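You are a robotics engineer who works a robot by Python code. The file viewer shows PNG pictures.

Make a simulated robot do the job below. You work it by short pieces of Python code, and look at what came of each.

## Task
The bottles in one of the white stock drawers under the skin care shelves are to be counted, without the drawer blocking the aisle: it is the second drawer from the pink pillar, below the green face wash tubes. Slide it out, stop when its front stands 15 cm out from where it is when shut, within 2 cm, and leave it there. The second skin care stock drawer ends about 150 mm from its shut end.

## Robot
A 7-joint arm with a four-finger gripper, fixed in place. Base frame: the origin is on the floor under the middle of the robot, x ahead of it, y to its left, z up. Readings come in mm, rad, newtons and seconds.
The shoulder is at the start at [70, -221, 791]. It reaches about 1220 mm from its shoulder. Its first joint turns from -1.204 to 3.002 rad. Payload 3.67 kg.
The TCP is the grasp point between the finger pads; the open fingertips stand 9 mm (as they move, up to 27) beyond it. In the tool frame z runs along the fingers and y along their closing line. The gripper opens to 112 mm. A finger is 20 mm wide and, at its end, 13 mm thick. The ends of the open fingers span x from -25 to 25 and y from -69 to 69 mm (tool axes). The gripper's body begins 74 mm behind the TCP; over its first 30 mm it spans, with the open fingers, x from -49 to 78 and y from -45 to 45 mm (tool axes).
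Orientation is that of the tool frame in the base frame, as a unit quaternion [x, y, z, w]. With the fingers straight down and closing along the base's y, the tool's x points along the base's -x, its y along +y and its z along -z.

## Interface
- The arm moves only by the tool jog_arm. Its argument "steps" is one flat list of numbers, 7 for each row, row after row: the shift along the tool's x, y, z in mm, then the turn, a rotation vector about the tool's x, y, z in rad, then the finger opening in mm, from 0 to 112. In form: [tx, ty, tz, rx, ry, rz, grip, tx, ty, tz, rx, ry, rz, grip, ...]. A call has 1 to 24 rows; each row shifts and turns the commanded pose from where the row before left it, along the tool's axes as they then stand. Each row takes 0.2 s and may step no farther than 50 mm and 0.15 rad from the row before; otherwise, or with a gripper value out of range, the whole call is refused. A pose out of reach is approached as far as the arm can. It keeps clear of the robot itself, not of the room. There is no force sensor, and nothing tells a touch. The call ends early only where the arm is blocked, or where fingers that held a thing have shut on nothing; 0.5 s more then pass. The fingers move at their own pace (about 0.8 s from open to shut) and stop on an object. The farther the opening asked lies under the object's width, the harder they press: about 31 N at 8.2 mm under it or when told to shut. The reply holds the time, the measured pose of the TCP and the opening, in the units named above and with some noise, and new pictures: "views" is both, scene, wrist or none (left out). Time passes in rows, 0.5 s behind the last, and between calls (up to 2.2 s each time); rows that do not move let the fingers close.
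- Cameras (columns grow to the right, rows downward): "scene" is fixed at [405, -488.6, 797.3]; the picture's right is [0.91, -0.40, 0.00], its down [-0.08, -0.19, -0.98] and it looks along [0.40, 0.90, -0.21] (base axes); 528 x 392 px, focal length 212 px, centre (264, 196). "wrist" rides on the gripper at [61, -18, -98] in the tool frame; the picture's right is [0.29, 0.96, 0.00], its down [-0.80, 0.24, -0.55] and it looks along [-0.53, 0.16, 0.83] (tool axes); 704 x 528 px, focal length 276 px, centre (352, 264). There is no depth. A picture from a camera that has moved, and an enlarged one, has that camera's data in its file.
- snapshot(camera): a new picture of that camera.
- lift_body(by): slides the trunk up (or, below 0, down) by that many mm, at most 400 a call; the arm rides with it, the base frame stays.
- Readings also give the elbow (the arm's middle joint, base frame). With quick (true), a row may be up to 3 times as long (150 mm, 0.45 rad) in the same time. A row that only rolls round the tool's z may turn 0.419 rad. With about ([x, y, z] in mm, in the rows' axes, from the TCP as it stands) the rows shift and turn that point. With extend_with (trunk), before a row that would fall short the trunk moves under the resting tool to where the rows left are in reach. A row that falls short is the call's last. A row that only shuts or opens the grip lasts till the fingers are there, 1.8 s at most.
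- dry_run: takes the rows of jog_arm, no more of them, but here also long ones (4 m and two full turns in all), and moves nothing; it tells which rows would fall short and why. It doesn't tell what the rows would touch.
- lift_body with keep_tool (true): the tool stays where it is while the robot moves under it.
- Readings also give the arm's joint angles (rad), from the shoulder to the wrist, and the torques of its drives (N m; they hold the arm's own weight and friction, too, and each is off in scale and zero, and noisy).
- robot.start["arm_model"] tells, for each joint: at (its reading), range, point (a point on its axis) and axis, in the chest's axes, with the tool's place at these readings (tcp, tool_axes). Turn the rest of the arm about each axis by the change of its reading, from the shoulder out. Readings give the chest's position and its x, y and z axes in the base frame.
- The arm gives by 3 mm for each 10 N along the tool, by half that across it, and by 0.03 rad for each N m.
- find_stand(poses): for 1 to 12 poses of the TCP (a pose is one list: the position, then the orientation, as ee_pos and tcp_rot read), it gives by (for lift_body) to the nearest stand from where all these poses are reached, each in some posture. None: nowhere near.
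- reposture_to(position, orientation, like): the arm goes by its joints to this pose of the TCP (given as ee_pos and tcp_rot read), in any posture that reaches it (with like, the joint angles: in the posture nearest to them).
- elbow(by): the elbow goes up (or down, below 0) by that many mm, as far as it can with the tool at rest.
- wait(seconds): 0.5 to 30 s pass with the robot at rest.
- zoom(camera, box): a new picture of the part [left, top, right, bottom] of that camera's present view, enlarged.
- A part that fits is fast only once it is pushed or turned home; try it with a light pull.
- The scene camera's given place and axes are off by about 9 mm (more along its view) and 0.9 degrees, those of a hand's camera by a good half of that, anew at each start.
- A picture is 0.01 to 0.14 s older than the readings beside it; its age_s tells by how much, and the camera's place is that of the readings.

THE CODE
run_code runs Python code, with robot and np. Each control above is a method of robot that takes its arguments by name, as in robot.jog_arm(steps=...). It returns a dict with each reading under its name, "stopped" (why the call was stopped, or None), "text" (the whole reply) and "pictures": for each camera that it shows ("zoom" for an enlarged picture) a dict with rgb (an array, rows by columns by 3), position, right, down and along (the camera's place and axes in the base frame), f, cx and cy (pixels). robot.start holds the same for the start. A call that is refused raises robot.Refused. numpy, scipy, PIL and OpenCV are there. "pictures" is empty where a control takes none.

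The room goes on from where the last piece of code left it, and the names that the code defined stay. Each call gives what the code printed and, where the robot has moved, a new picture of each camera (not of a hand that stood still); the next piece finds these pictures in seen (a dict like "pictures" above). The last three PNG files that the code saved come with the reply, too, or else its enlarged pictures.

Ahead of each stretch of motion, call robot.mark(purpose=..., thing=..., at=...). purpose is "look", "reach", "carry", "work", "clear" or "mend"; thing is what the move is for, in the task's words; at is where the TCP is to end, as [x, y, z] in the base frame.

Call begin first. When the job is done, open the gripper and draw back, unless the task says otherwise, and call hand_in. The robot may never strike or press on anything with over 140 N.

Request:
begin()

```text
The code runs in /workdir/runs/start0.
time_s: 0.0
ee_pos: [451.9, 293.5, 475.8]
tcp_rot: [0.0, 1.0, 0.0, 0.0]
gripper_width: 111.7
joint angles: [1.869, -0.141, 1.155, 1.887, 1.738, 1.054, -1.222]
joint torques: [56.35, 11.38, 14.12, -2.51, -0.06, 0.2, 0.1]
elbow: [562.3, -114.4, 926.8]
trunk travel left (down, up): [-239.0, 601.0]
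chest position: [-0.6, -0.2, 790.8]
chest axes: [[1.0, 0.0004, -0.0002], [-0.0004, 1.0, 0.0], [0.0002, 0.0, 1.0]]
at 0 s; pictures: scene, wrist
```

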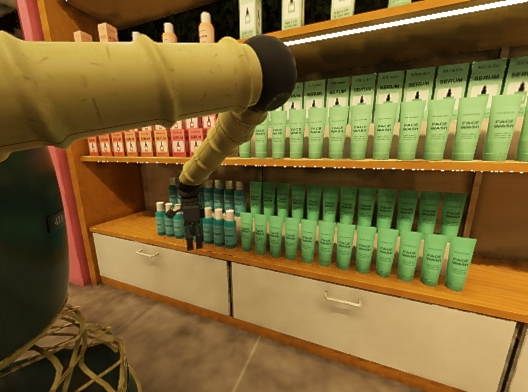

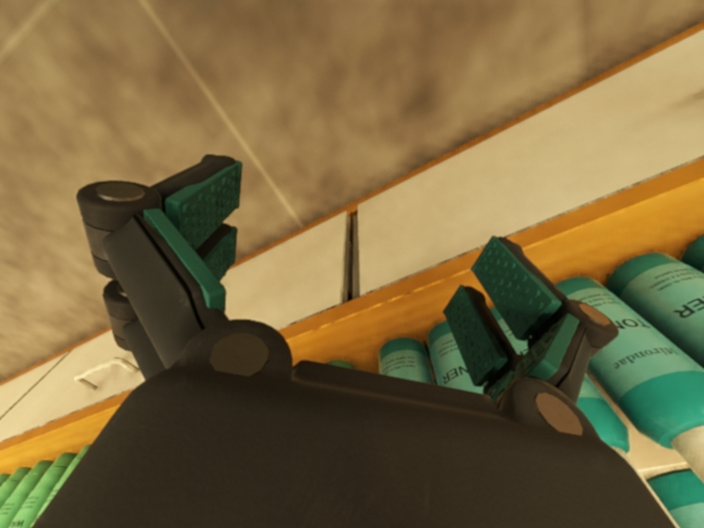

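```python
import pprint
s=robot.start
print({k:v for k,v in s.items() if k not in('pictures',)})
for k,p in s['pictures'].items():
    print(k,{a:b for a,b in p.items() if a!='rgb'})
z1=robot.zoom(camera='scene',box=[300,270,388,336])
z2=robot.zoom(camera='wrist',box=[50,330,170,420])
z3=robot.zoom(camera='scene',box=[60,130,410,390])
for z in (z1,z2,z3):
    print({a:(b if a!='rgb' else b.shape) for a,b in z['pictures']['zoom'].items()})
```

```text
{'stopped': None, 'text': 'time_s: 0.0\nee_pos: [451.9, 293.5, 475.8]\ntcp_rot: [0.0, 1.0, 0.0, 0.0]\ngripper_width: 111.7\njoint angles: [1.869, -0.141, 1.155, 1.887, 1.738, 1.054, -1.222]\njoint torques: [56.35, 11.38, 14.12, -2.51, -0.06, 0.2, 0.1]\nelbow: [562.3, -114.4, 926.8]\ntrunk travel left (down, up): [-239.0, 601.0]\nchest position: [-0.6, -0.2, 790.8]\nchest axes: [[1.0, 0.0004, -0.0002], [-0.0004, 1.0, 0.0], [0.0002, 0.0, 1.0]]', 'time_s': 0.0, 'ee_pos': [451.9, 293.5, 475.8], 'tcp_rot': [0.0, 1.0, 0.0, 0.0], 'gripper_width': 111.7, 'joint angles': [1.869, -0.141, 1.155, 1.887, 1.738, 1.054, -1.222], 'joint torques': [56.35, 11.38, 14.12, -2.51, -0.06, 0.2, 0.1], 'elbow': [562.3, -114.4, 926.8], 'trunk travel left (down, up)': [-239.0, 601.0], 'chest position': [-0.6, -0.2, 790.8], 'chest axes': [[1.0, 0.0004, -0.0002], [-0.0004, 1.0, 0.0], [0.0002, 0.0, 1.0]], 'arm_model': {'at': [1.86995, -0.14172, 1.15541, 1.886, 1.73887, 1.05505, -1.22121], 'range': [[-1.15192, 2.96706], [-0.40143, 2.56563], [-2.56563, 2.56563], [0.03491, 2.51327], [-2.86234, 2.86234], [-2.00713, 2.00713], [-3.00197, 3.00197]], 'point': [[69.9, -136.1, 0.1], [69.9, -221.5, 0.1], [217.4, -199.4, 45.6], [561.6, -114.9, 136.4], [548.7, 25.8, 66.0], [451.6, 292.6, -95.0], [451.6, 292.6, -150.0]], 'axis': [[0.0, -1.0, 0.0], [0.2949, 0.0, -0.9555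], [0.946, 0.1412, 0.2919], [-0.3243, 0.3995, 0.8575], [-0.2976, 0.8174, -0.4933], [-0.9395, -0.3424, -0.0006], [0.0007, 0.0001, -1.0]], 'slides': [False, False, False, False, False, False, False], 'tcp': [451.7, 292.6, -316.5], 'tool_axes': [[-1.0, 0.0, -0.0007], [0.0, 1.0, 0.0001], [0.0007, 0.0001, -1.0]]}}
scene {'position': array([ 405. , -488.6,  797.3]), 'right': array([ 0.9149, -0.4037,  0.    ]), 'down': array([-0.0829, -0.188 , -0.9787]), 'along': array([ 0.3951,  0.8954, -0.2054]), 'f': 212.2, 'cx': 264.0, 'cy': 196.0, 'age_s': 0.04}
wrist {'position': array([391.7, 273.3, 571.7]), 'right': array([-2.890e-01,  9.573e-01,  9.000e-04]), 'down': array([0.7977, 0.2403, 0.5532]), 'along': array([ 0.5294,  0.1605, -0.833 ]), 'f': 276.1, 'cx': 352.0, 'cy': 264.0, 'age_s': 0.016}
{'position': array([ 405. , -488.6,  797.3]), 'right': array([ 0.9149, -0.4037,  0.    ]), 'down': array([-0.0829, -0.188 , -0.9787]), 'along': array([ 0.3951,  0.8954, -0.2054]), 'f': 1260.4, 'cx': -211.2, 'cy': -439.5, 'age_s': 0.04, 'rgb': (392, 528, 3)}
{'position': array([391.7, 273.3, 571.7]), 'right': array([-2.890e-01,  9.573e-01,  9.000e-04]), 'down': array([0.7977, 0.2403, 0.5532]), 'along': array([ 0.5294,  0.1605, -0.833 ]), 'f': 1619.9, 'cx': 1771.7, 'cy': -387.2, 'age_s': 0.016, 'rgb': (528, 704, 3)}
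{'position': array([ 405. , -488.6,  797.3]), 'right': array([ 0.9149, -0.4037,  0.    ]), 'down': array([-0.0829, -0.188 , -0.9787]), 'along': array([ 0.3951,  0.8954, -0.2054]), 'f': 319.9, 'cx': 307.7, 'cy': 99.5, 'age_s': 0.04, 'rgb': (392, 528, 3)}
at 0 s; pictures: 002_zoom.png, 003_zoom.png, 004_zoom.png
```

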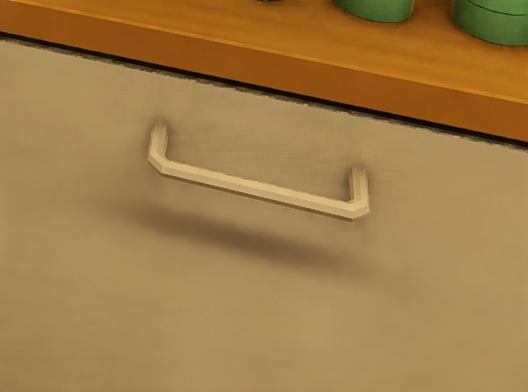

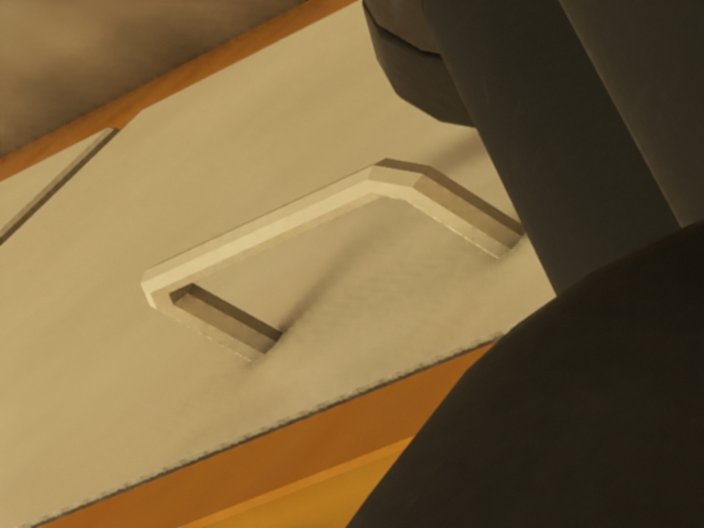

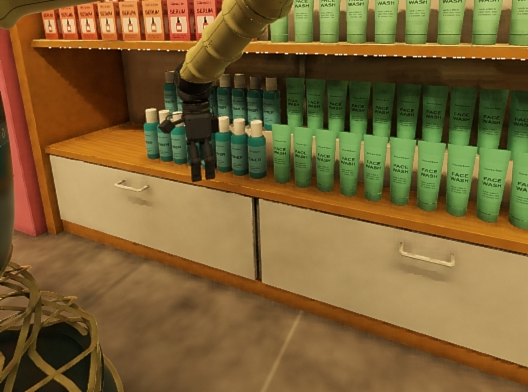

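```python
def ray(p,u,v):
    d=p['along']+p['right']*(u-p['cx'])/p['f']+p['down']*(v-p['cy'])/p['f']
    return np.array(p['position'],float),d/np.linalg.norm(d)
def tri(*rs):
    A=np.zeros((3,3));b=np.zeros(3)
    for o,d in rs:
        M=np.eye(3)-np.outer(d,d);A+=M;b+=M@o
    x=np.linalg.solve(A,b)
    return x,[round(float(np.linalg.norm(np.cross(x-o,d))),1) for o,d in rs]
def proj(p,x):
    d=np.array(x,float)-p['position'];z=d@p['along']
    return np.array([p['cx']+p['f']*(d@p['right'])/z,p['cy']+p['f']*(d@p['down'])/z])
def hitz(r,z):
    o,d=r;return o+d*(z-o[2])/d[2]
np.set_printoptions(precision=3,suppress=True)
Z1=z1['pictures']['zoom'];Z2=z2['pictures']['zoom'];Z3=z3['pictures']['zoom']
S0=s['pictures']['scene'];W0=s['pictures']['wrist']
for n,a,b in [('postL',(159,125),(512,245)),('postR',(359,169),(268,347)),('cornL',(158,163),(388,178)),('cornR',(360,210),(160,288))]:
    print(n,tri(ray(Z1,*a),ray(Z2,*b)))
print('gap top',tri(ray(Z3,255,198),ray(W0,351,299)))
print('gap bot',tri(ray(Z3,258,281),ray(W0,352,210)))
for uv in [(101,284),(232,326),(410,390)]:
    print(hitz(ray(S0,*uv),0))
za=robot.zoom(camera='scene',box=[190,245,310,335])
zb=robot.zoom(camera='scene',box=[400,290,528,392])
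zc=robot.zoom(camera='wrist',box=[270,185,440,315])
```

```text
postL (array([888.243,  48.212, 291.481]), [6.9, 6.9])
postR (array([968.859, -30.907, 289.999]), [8.0, 8.0])
cornL (array([863.936,  20.167, 292.322]), [6.7, 6.7])
cornR (array([943.525, -54.86 , 289.736]), [7.0, 7.0])
gap top (array([599.771, 334.878, 330.634]), [6.7, 6.7])
gap bot (array([600.285, 335.948,  58.422]), [4.6, 4.6])
[-41.151 982.082   0.   ]
[609.376 344.479   0.   ]
[1092.6   -165.547    0.   ]
at 0 s; pictures: 005_zoom.png, 006_zoom.png, 007_zoom.png
```

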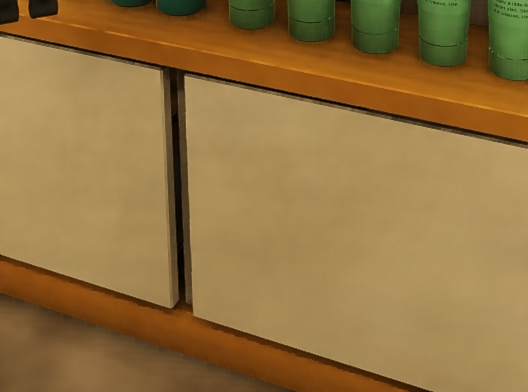

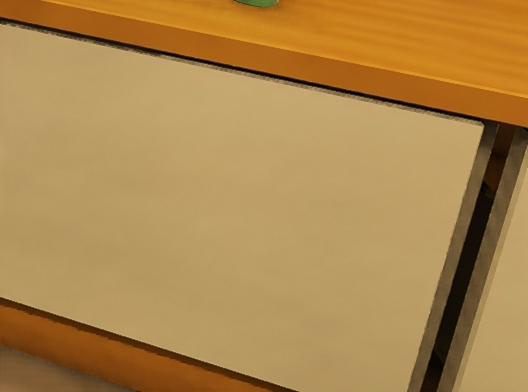

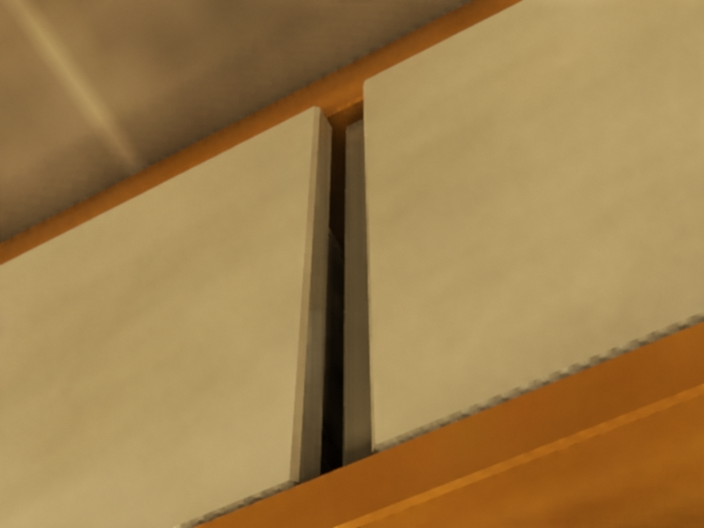

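```python
from scipy.spatial.transform import Rotation as R, Slerp
ZA=za['pictures']['zoom'];ZB=zb['pictures']['zoom'];ZC=zc['pictures']['zoom']
print('d2 top-left',tri(ray(ZA,186,76),ray(ZC,293,482)))
print('d2 bot-left',tri(ray(ZA,195,317),ray(ZC,314,107)))
print('d1 top-right',tri(ray(ZA,163,70),ray(ZC,377,446)))
print('d1 bot-right',tri(ray(ZA,172,307),ray(ZC,367,80)))
a=hitz(ray(ZA,186,76),331);b=hitz(ray(ZB,481,125),331);c=hitz(ray(Z3,50,155),331)
print(a,b,c,np.degrees(np.arctan2(*(b-a)[1::-1])),np.degrees(np.arctan2(*(a-c)[1::-1])),np.linalg.norm(b-a))
a=hitz(ray(ZC,314,107),58);b=hitz(ray(Z2,145,108),58);c=hitz(ray(W0,703,29),58)
print(a,b,c,np.degrees(np.arctan2(*(b-a)[1::-1])),np.degrees(np.arctan2(*(a-c)[1::-1])),np.linalg.norm(b-a))
a=hitz(ray(ZC,293,482),331);b=hitz(ray(Z2,35,523),331);c=hitz(ray(W0,703,156),331)
print(a,b,c,np.degrees(np.arctan2(*(b-a)[1::-1])),np.degrees(np.arctan2(*(a-c)[1::-1])))

def frame(yaw_deg,tilt_deg=0):
    y=np.radians(yaw_deg);t=np.radians(tilt_deg)
    n=np.array([np.cos(y),np.sin(y),0]);x=np.array([-n[1],n[0],0])
    z=n*np.cos(t)+np.array([0,0,-np.sin(t)])
    return R.from_matrix(np.c_[x,np.cross(z,x),z]),n
def rows_from(poses,p0,R0):
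    out=[];p=np.array(p0,float);Q=R0
    for (q,Rq,g) in poses:
        out+=list(Q.inv().apply(q-p))+list((Q.inv()*Rq).as_rotvec())+[g];p=q;Q=Rq
    return [float(v) for v in out]
def ease(N,ramp=3):
    w=np.array([min(1,(i+1)/(ramp+1),(N-i)/(ramp+1)) for i in range(N)]);return np.cumsum(w)/w.sum()
def line(p0,R0,p1,R1,g0,g1,N,ramp=3):
    p0=np.array(p0,float);p1=np.array(p1,float)
    sl=Slerp([0,1],R.concatenate([R0,R1]))
    return [(p0+(p1-p0)*t,sl(min(t,1.0)),g0+(g1-g0)*t) for t in ease(N,ramp)]
Rg,n=frame(45)
H=np.array([904,-17,291.])
p0=np.array(s['ee_pos']);R0=R.from_quat(s['tcp_rot'])
pre=H-110*n
P=line(p0,R0,pre,Rg,112,60,17)
rows=rows_from(P,p0,R0)
A=np.array(rows).reshape(-1,7);print(np.linalg.norm(A[:,:3],axis=1).max(),np.linalg.norm(A[:,3:6],axis=1).max())
full=rows_from(P+[(H,Rg,60),(H-150*n,Rg,0),(H-250*n,Rg,60)],p0,R0)
print(robot.dry_run(steps=full)['text'])
```

```text
d2 top-left (array([611.117, 325.306, 328.442]), [5.9, 5.9])
d2 bot-left (array([610.186, 325.319,  54.69 ]), [6.5, 6.5])
d1 top-right (array([592.241, 344.89 , 328.479]), [6.8, 6.8])
d1 bot-right (array([589.905, 345.954,  56.671]), [7.8, 7.8])
[615.958 328.828 331.   ] [1250.822 -308.765  331.   ] [-37.807 987.853 331.   ] -45.12282907028694 -45.22957394246261 899.764762576881
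[601.82  324.005  58.   ] [1213.467 -288.747   58.   ] [187.848 735.839  58.   ] -45.05174384690655 -44.85163983087304 865.781838969572
[601.255 322.832 331.   ] [984.078 -62.954 331.   ] [357.25  568.019 331.   ] -45.22082956904685 -45.13845665392777
40.7222993086347 0.12269796553274326
every row is in reach
at 0 s; pictures: scene, wrist
```

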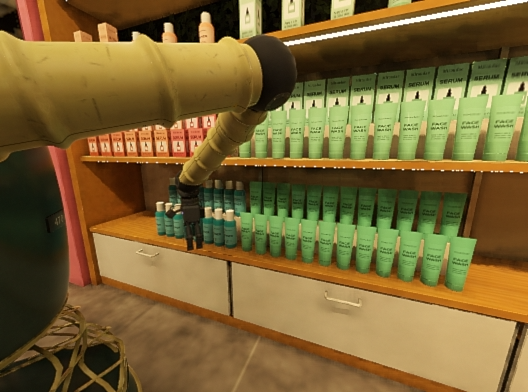

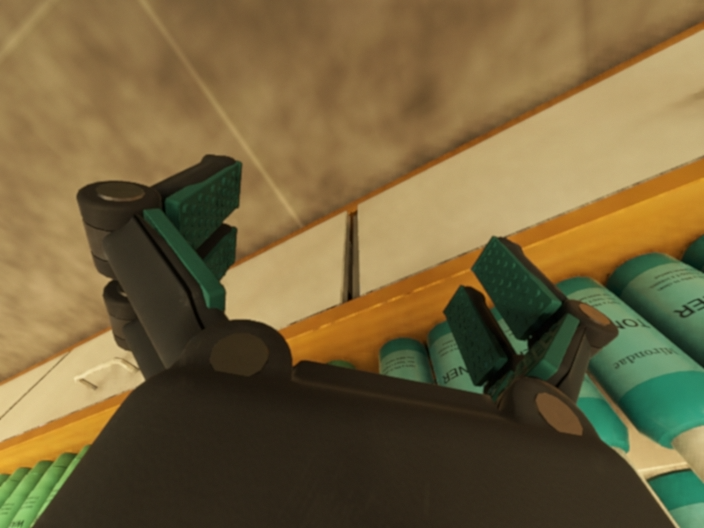

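```python
robot.mark(purpose='reach',thing='handle of the second skin care stock drawer',at=[float(v) for v in pre])
r1=robot.jog_arm(steps=rows,views='both')
print(r1['text'])
W1=r1['pictures']['wrist'];S1=r1['pictures']['scene']
print({a:b for a,b in W1.items() if a!='rgb'})
```

```text
time_s: 4.5
ee_pos: [826.3, -96.8, 289.7]
tcp_rot: [0.271, 0.654, 0.653, 0.269]
gripper_width: 59.6
joint angles: [0.325, 0.531, 2.492, 1.497, -0.642, -0.297, -0.326]
joint torques: [44.85, 16.38, 10.24, 22.68, 0.36, -0.36, 0.09]
elbow: [243.7, -466.2, 367.0]
joints allow a turn about the tool's z of: [4.712, -2.793]
trunk travel left (down, up): [-239.0, 601.0]
chest position: [-0.7, -0.5, 790.6]
chest axes: [[1.0, -0.0002, -0.0001], [0.0002, 1.0, 0.0004], [0.0001, -0.0004, 1.0]]
{'position': array([ 714.9, -123.7,  270.2]), 'right': array([-0.201,  0.204,  0.958]), 'down': array([ 0.175, -0.955,  0.24 ]), 'along': array([0.964, 0.216, 0.157]), 'f': 276.1, 'cx': 352.0, 'cy': 264.0, 'age_s': 0.044}
at 5 s; pictures: scene, wrist
```

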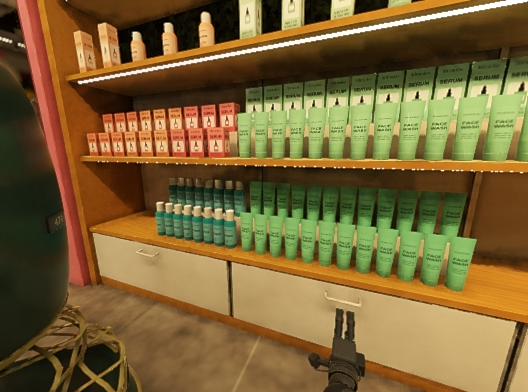

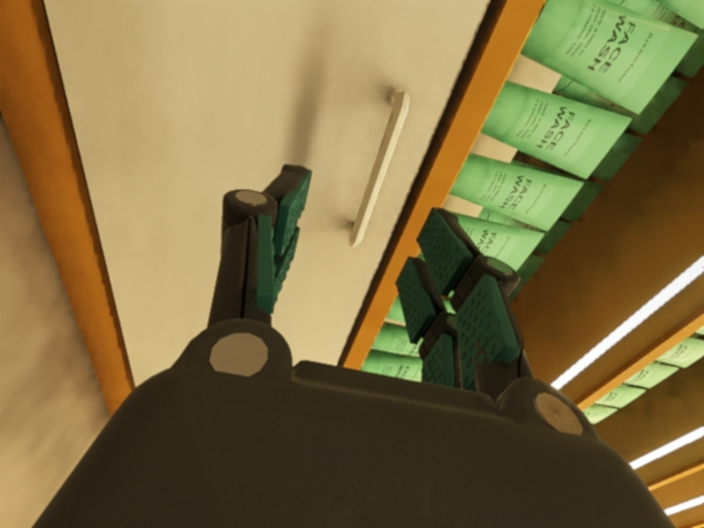

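```python
zd=robot.zoom(camera='wrist',box=[260,75,500,255]);ZD=zd['pictures']['zoom']
ze=robot.zoom(camera='scene',box=[290,275,400,357]);ZE=ze['pictures']['zoom']
for X in [(888.2,48.2,291.5),(968.9,-30.9,290),(863.9,20.2,292.3),(943.5,-54.9,289.7)]:
    print(proj(ZD,X))
print(proj(ZE,r1['ee_pos']), zd['ee_pos'] if 'ee_pos' in zd else None, ZD['position'])
```

```text
[350.548  51.794]
[229.969 435.087]
[363.533  72.153]
[224.718 482.785]
[247.774 255.946] None [ 714.9 -123.7  270.2]
at 5 s; pictures: 012_zoom.png, 013_zoom.png
```

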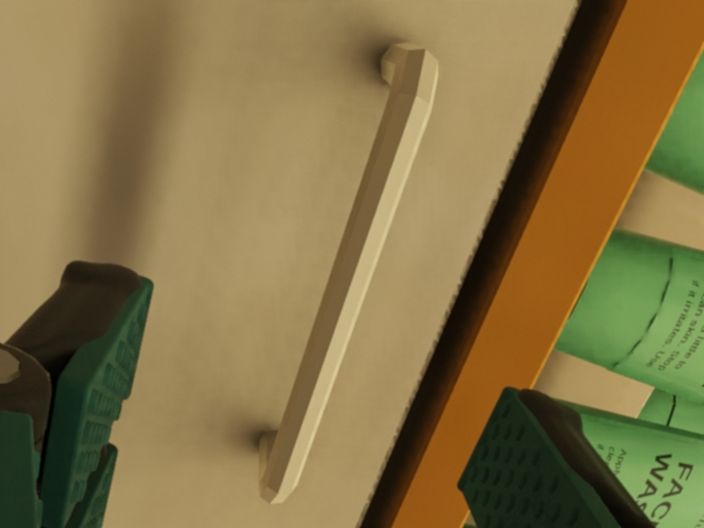

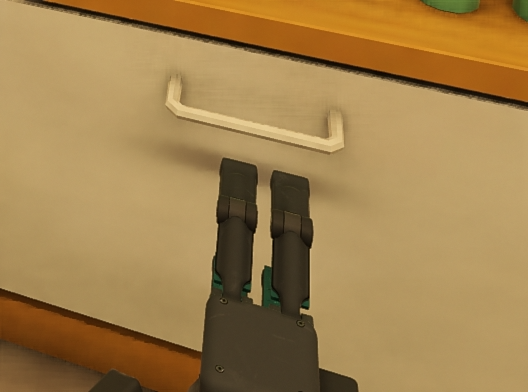

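```python
from scipy.optimize import least_squares
t=np.array([n[1],-n[0],0])
obs={'postL':[(Z1,159,125,'s'),(Z2,512,245,'w'),(ZD,398,62,'w')],
'postR':[(Z1,359,169,'s'),(Z2,268,347,'w'),(ZD,273,446,'w')],
'cornL':[(Z1,158,163,'s'),(Z2,392,180,'w'),(ZD,414,78,'w')],
'cornR':[(Z1,359,210,'s'),(Z2,163,290,'w'),(ZD,277,488,'w')],
'tl':[(ZA,186,76,'s'),(ZC,293,482,'w')],'bl':[(ZA,195,317,'s'),(ZC,314,107,'w')],
'tr1':[(ZA,163,70,'s'),(ZC,377,446,'w')],'br1':[(ZA,172,307,'s'),(ZC,367,80,'w')]}
for k in ['postL','postR','cornL','cornR']:
    x,e=tri(*[ray(*o[:3]) for o in obs[k][1:]]);print(k,x,e,x@n,x@t)
def adj(p,e):
    M=np.c_[p['right'],p['down'],p['along']];M2=M@R.from_rotvec(e[3:]).as_matrix()
    q=dict(p);q['position']=p['position']+M@e[:3];q['right'],q['down'],q['along']=M2.T;return q
keys=list(obs)
X0=np.concatenate([tri(*[ray(*o[:3]) for o in obs[k]])[0] for k in keys])
R1=R.from_quat(r1['tcp_rot']);p1=np.array(r1['ee_pos'])
def res(v):
    es,ew=v[:6],v[6:12];X=v[12:].reshape(-1,3);r=[]
    r+=list(es[:3]/6)+list(es[3:]/0.009)+list(ew[:3]/3.5)+list(ew[3:]/0.005)
    for k,x in zip(keys,X):
        for p,u,w,c in obs[k]:
            q=adj(p,es if c=='s' else ew)
            sig=np.hypot(2.5,p['f']*1.0/np.linalg.norm(x-p['position']))
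            r+=list((proj(q,x)-[u,w])/sig)
    r+=[(X[i,2]-X[0,2])/0.7 for i in (1,2,3)]
    r+=list((X[4,:2]-X[5,:2])/0.7)+list((X[6,:2]-X[7,:2])/0.7)
    r+=list((proj(adj(ZE,es),p1+R1.apply([0,41,22]))-[265,166])/5)
    return np.array(r)
sol=least_squares(res,np.r_[np.zeros(12),X0],x_scale='jac')
print(sol.cost,sol.x[:12])
X=sol.x[12:].reshape(-1,3)
for k,x in zip(keys,X):print(k,x,round(x@n,1),round(x@t,1))
print('tcp',p1@n,p1@t)
```

```text
postL [879.235  46.651 296.524] [7.4, 7.4] 654.700024947888 588.7253805202054
postR [953.641 -31.176 296.14 ] [8.2, 8.2] 652.2812847199646 696.3714361996225
cornL [855.872  20.07  296.693] [6.6, 6.6] 619.3847706841846 591.0008529676358
cornR [928.006 -52.574 296.9  ] [7.5, 7.5] 619.023660716188 693.3746348780375
7.035225252469441 [-2.192  1.712  0.307 -0.006 -0.005  0.001 -3.145 -0.151 -5.22  -0.005
 -0.008 -0.001]
postL [878.833  41.738 297.812] 650.9 591.9
postR [956.454 -36.183 297.64 ] 650.7 701.9
cornL [855.213  14.975 297.991] 615.3 594.1
cornR [931.442 -58.581 297.896] 617.2 700.1
tl [605.786 317.704 330.915] 653.0 203.7
bl [605.813 317.617  56.935] 653.0 203.8
tr1 [585.877 337.591 330.785] 653.0 175.6
br1 [585.752 337.691  58.12 ] 653.0 175.4
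tcp 515.8343968755864 652.7302697133019
at 5 s; pictures: none, as the robot has not moved
```

```python
G=613*n+647*t+np.array([0,0,298.])
robot.mark(purpose='reach',thing='handle of the second skin care stock drawer',at=[float(v) for v in G])
rows=rows_from(line(p1,Rg,G,Rg,60,44,6,ramp=2),p1,Rg)
r2=robot.jog_arm(steps=rows,views='both');print(r2['text'])
p2=np.array(r2['ee_pos']);print(G,p2@n,p2@t)
zf=robot.zoom(camera='wrist',box=[220,80,540,320+40]);ZF=zf['pictures']['zoom']
zg=robot.zoom(camera='scene',box=[290,265,400,347]);ZG=zg['pictures']['zoom']
for x in X[:4]:print(proj(adj(ZF,sol.x[6:12]),x))
```

```text
time_s: 6.0
ee_pos: [891.2, -21.9, 297.7]
tcp_rot: [0.269, 0.652, 0.655, 0.271]
gripper_width: 43.7
joint angles: [0.469, 0.407, 2.407, 1.346, -0.623, -0.264, -0.354]
joint torques: [53.81, 11.94, 9.79, 22.15, 0.32, -0.45, 0.06]
elbow: [316.7, -405.5, 368.8]
joints allow a turn about the tool's z of: [4.712, -2.967]
trunk travel left (down, up): [-239.0, 601.0]
chest position: [-0.6, -0.4, 790.8]
chest axes: [[1.0, -0.0001, -0.0003], [0.0001, 1.0, 0.0002], [0.0003, -0.0002, 1.0]]
[890.955 -24.042 298.   ] 614.6879248854658 645.6592019014365
[383.676  74.108]
[266.433 411.526]
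[405.791 111.523]
[262.663 482.251]
at 6 s; pictures: scene, wrist, 015_zoom.png, 016_zoom.png
```

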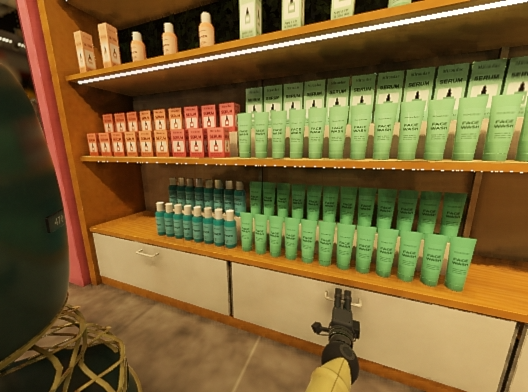

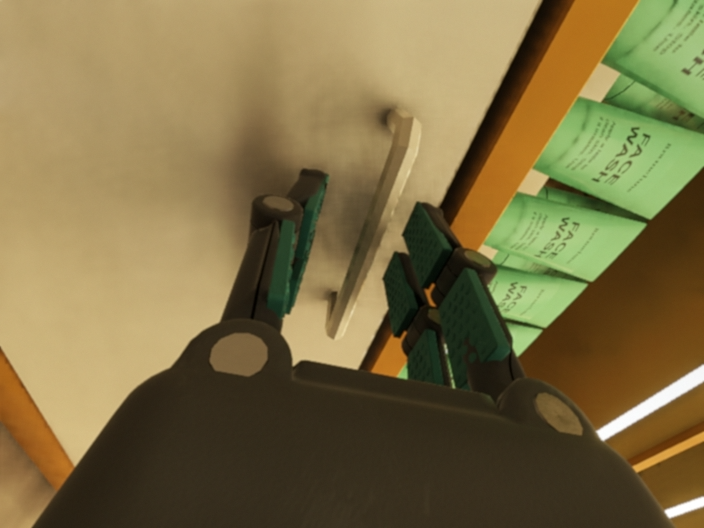

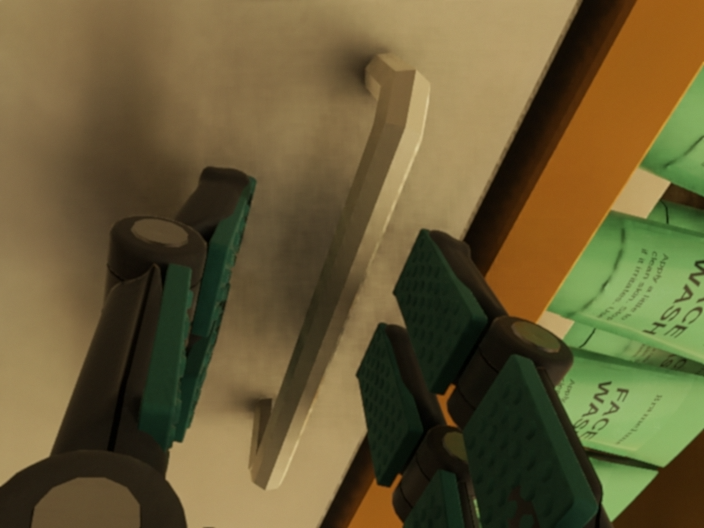

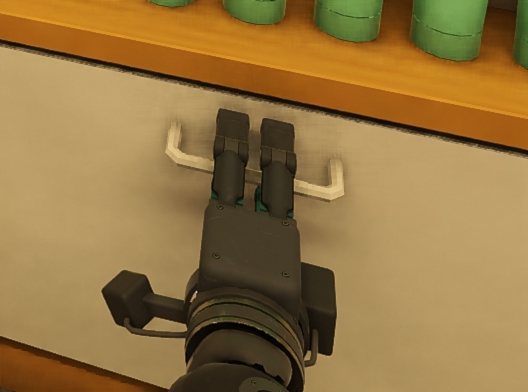

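```python
R2=R.from_quat(r2['tcp_rot'])
def tool_hit(p,uv,ax,val,pp,RR):
    o,d=ray(p,*uv);o=RR.inv().apply(o-pp);d=RR.inv().apply(d);return o+d*(val-o[ax])/d[ax]
for cam in (ZF,adj(ZF,sol.x[6:12])):
    print([tool_hit(cam,uv,0,25,p2,R2) for uv in [(422,231),(487,320),(256,180),(212,335)]])
    print([tool_hit(cam,uv,1,22,p2,R2) for uv in [(422,231),(487,320),(357,373),(385,484)]])
print(R2.inv().apply(X[:4]-p2))
```

```text
[array([25.   , 23.062, 22.026]), array([ 25.   ,  27.175, -18.099]), array([ 25.   , -18.389,  23.027]), array([ 25.   , -19.171, -44.188])]
[array([25.914, 22.   , 18.968]), array([ 29.057,  22.   , -27.149]), array([-18.109,  22.   ,  19.673]), array([-13.307,  22.   , -24.863])]
[array([25.   , 19.524, 21.051]), array([ 25.   ,  24.308, -19.565]), array([ 25.   , -23.072,  22.311]), array([ 25.   , -23.509, -46.3  ])]
[array([22.768, 22.   , 28.319]), array([ 26.868,  22.   , -23.651]), array([-26.723,  22.   ,  29.28 ]), array([-20.452,  22.   , -21.119])]
[[ 53.678  -0.016  36.351]
 [-56.306  -0.296  35.94 ]
 [ 51.52    0.338   0.722]
 [-54.398   0.129   2.421]]
at 6 s; pictures: none, as the robot has not moved
```

```python
robot.mark(purpose='reach',thing='handle of the second skin care stock drawer',at=[float(v) for v in G])
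r3=robot.jog_arm(steps=[0,0,0,0,0,0,0],views='both');print(r3['text'])
p3=np.array(r3['ee_pos']);print(p3@n,p3@t)
W3=r3['pictures']['wrist']
```

```text
time_s: 6.9
ee_pos: [889.8, -23.1, 299.5]
tcp_rot: [0.27, 0.651, 0.655, 0.272]
gripper_width: 8.9
joint angles: [0.468, 0.407, 2.41, 1.347, -0.621, -0.265, -0.356]
joint torques: [50.56, 12.75, 7.36, 17.91, 0.21, -0.63, 0.36]
elbow: [314.2, -404.6, 369.5]
joints allow a turn about the tool's z of: [4.712, -2.967]
trunk travel left (down, up): [-239.0, 601.0]
chest position: [-0.9, -0.5, 790.8]
chest axes: [[1.0, 0.0, 0.0002], [0.0, 1.0, 0.0003], [-0.0002, -0.0003, 1.0]]
612.8494472543807 645.5177805451991
at 7 s; pictures: scene, wrist
```

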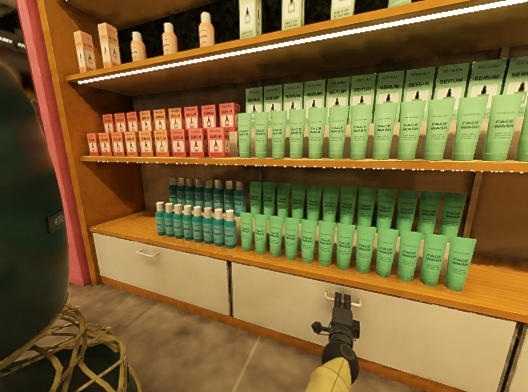

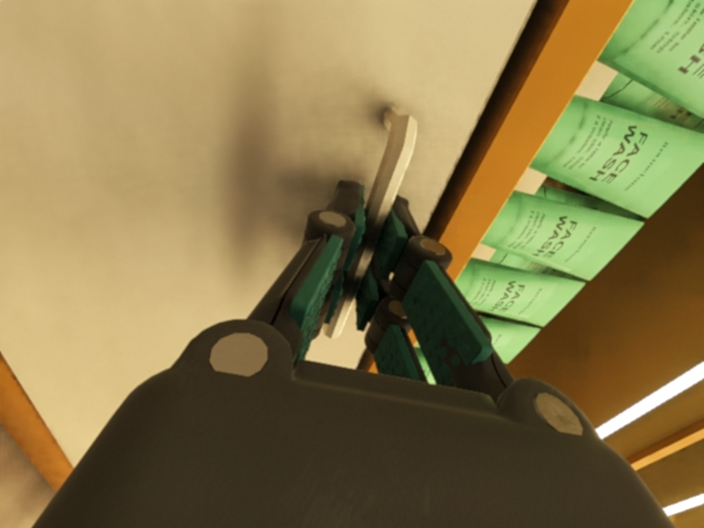

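```python
E=G-150*n
robot.mark(purpose='work',thing='second skin care stock drawer',at=[float(v) for v in E])
rows=rows_from(line(G,Rg,E,Rg,0,0,13,ramp=3),G,Rg)
r4=robot.jog_arm(steps=rows,views='both');print(r4['text'])
p4=np.array(r4['ee_pos']);print(p4@n,p4@t,(p3-p4)@n)
zh=robot.zoom(camera='scene',box=[150,260,280,356]);ZH=zh['pictures']['zoom']
zi=robot.zoom(camera='scene',box=[410,304,528,392]);ZI=zi['pictures']['zoom']
```

```text
time_s: 10.1
ee_pos: [786.0, -126.7, 299.9]
tcp_rot: [0.27, 0.65, 0.656, 0.272]
gripper_width: 8.9
joint angles: [0.26, 0.621, 2.498, 1.606, -0.497, -0.271, -0.433]
joint torques: [37.12, 23.27, 11.18, 15.59, 0.18, 0.42, 0.2]
elbow: [209.2, -505.4, 374.8]
joints allow a turn about the tool's z of: [4.712, -2.618]
trunk travel left (down, up): [-239.0, 601.0]
chest position: [-0.9, -0.4, 791.2]
chest axes: [[1.0, 0.0001, 0.0002], [-0.0001, 1.0, 0.0003], [-0.0002, -0.0003, 1.0]]
466.1955008362908 645.3763591889618 146.65394641808993
at 10 s; pictures: scene, wrist, 021_zoom.png, 022_zoom.png
```

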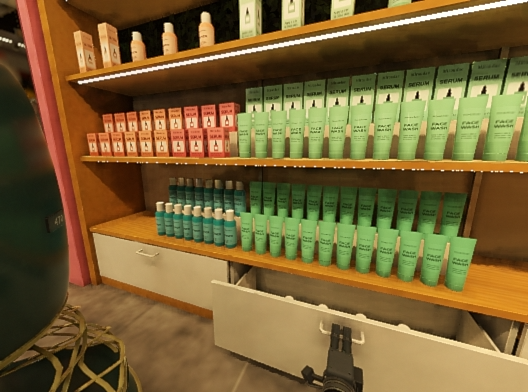

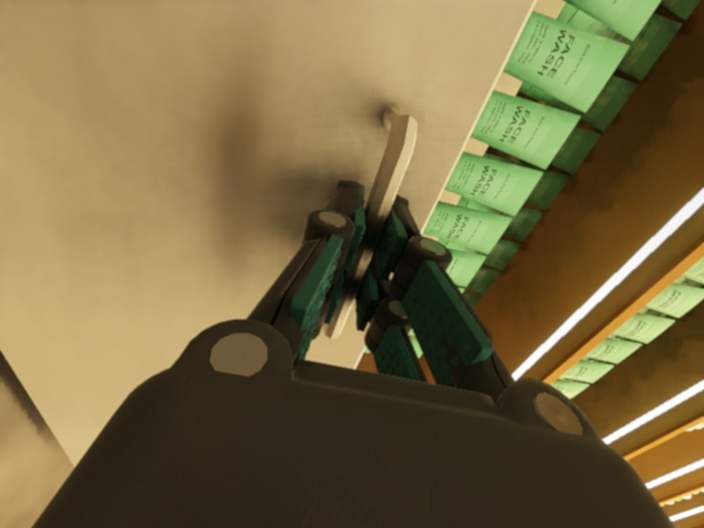

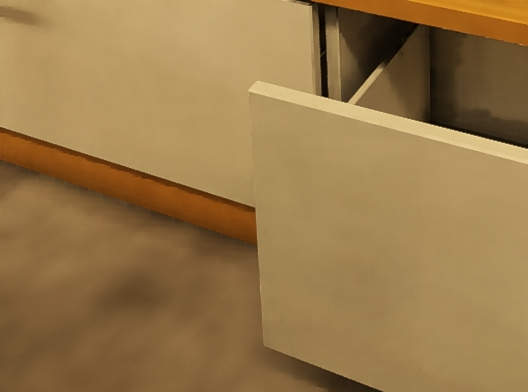

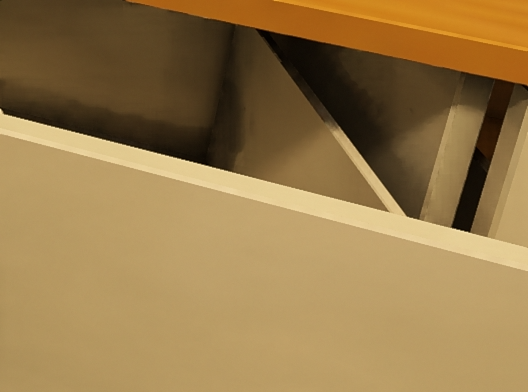

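```python
es=sol.x[:6]
for uv,x in [((249,91),X[4]),((263,345),X[5])]:
    q=hitz(ray(adj(ZH,es),*uv),x[2]);print(q,'out',(x-q)@n,'side',(q-x)@t)
C=E-100*n
rows=[0,0,0,0,0,0,50]+rows_from(line(E,Rg,C,Rg,50,80,5,ramp=2),E,Rg)
print(robot.dry_run(steps=rows)['text'])
```

```text
[500.2   213.267 330.915] out 148.50867663804988 side -0.8124276733507093
[499.097 216.006  56.935] out 147.3093031831948 side -3.609673069495791
every row is in reach
at 10 s; pictures: scene, wrist
```

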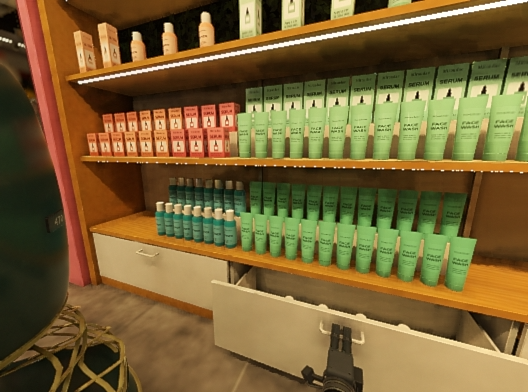

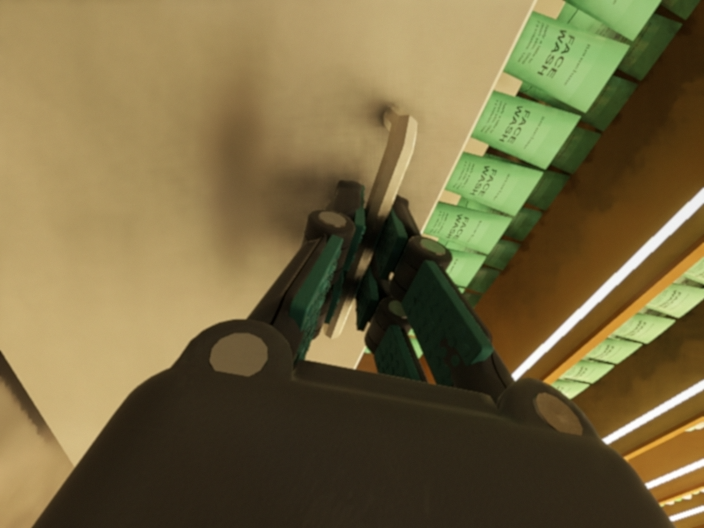

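```python
robot.mark(purpose='clear',thing='second skin care stock drawer',at=[float(v) for v in C])
r5=robot.jog_arm(steps=rows,views='both');print(r5['text'])
zj=robot.zoom(camera='scene',box=[150,260,280,356]);ZJ=zj['pictures']['zoom']
zk=robot.zoom(camera='scene',box=[250,250,440,391])
```

```text
time_s: 12.2
ee_pos: [713.2, -199.8, 298.0]
tcp_rot: [0.271, 0.653, 0.653, 0.27]
gripper_width: 79.7
joint angles: [0.124, 0.791, 2.532, 1.726, -0.192, -0.305, -0.677]
joint torques: [34.41, 27.38, 11.64, 20.23, 0.24, -0.93, 0.06]
elbow: [148.7, -574.6, 419.1]
joints allow a turn about the tool's z of: [4.712, -2.269]
trunk travel left (down, up): [-239.0, 601.0]
chest position: [-0.7, -0.5, 791.1]
chest axes: [[1.0, 0.0002, -0.0001], [-0.0002, 1.0, 0.0004], [0.0001, -0.0004, 1.0]]
at 12 s; pictures: scene, wrist, 027_zoom.png, 028_zoom.png
```

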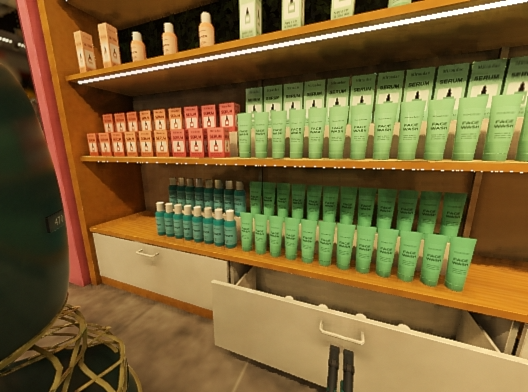

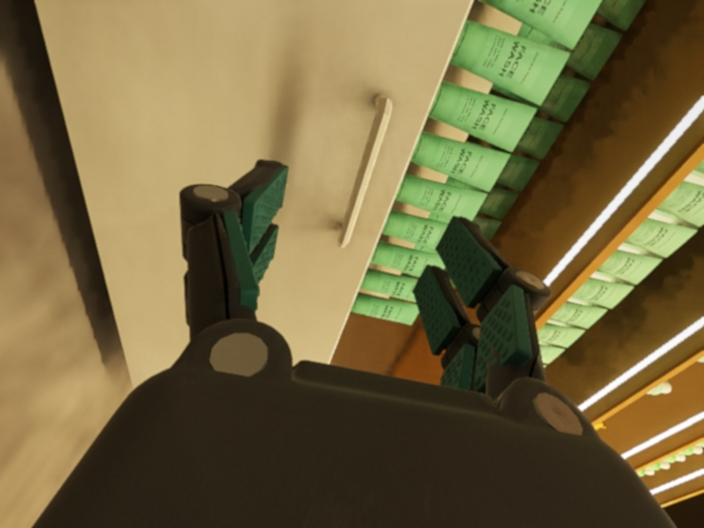

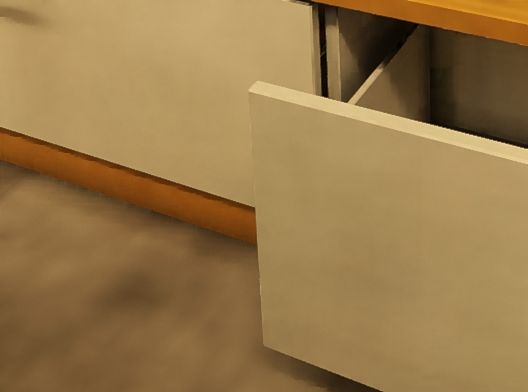

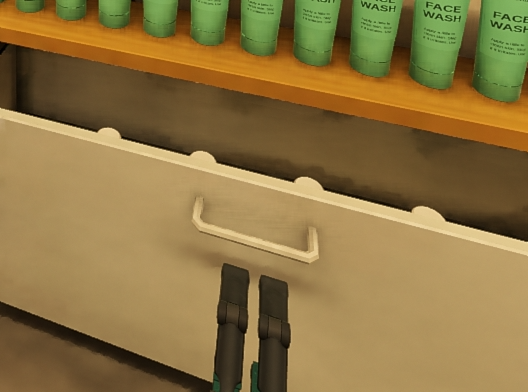

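Request:
hand_in()

```text
Handed in.
```

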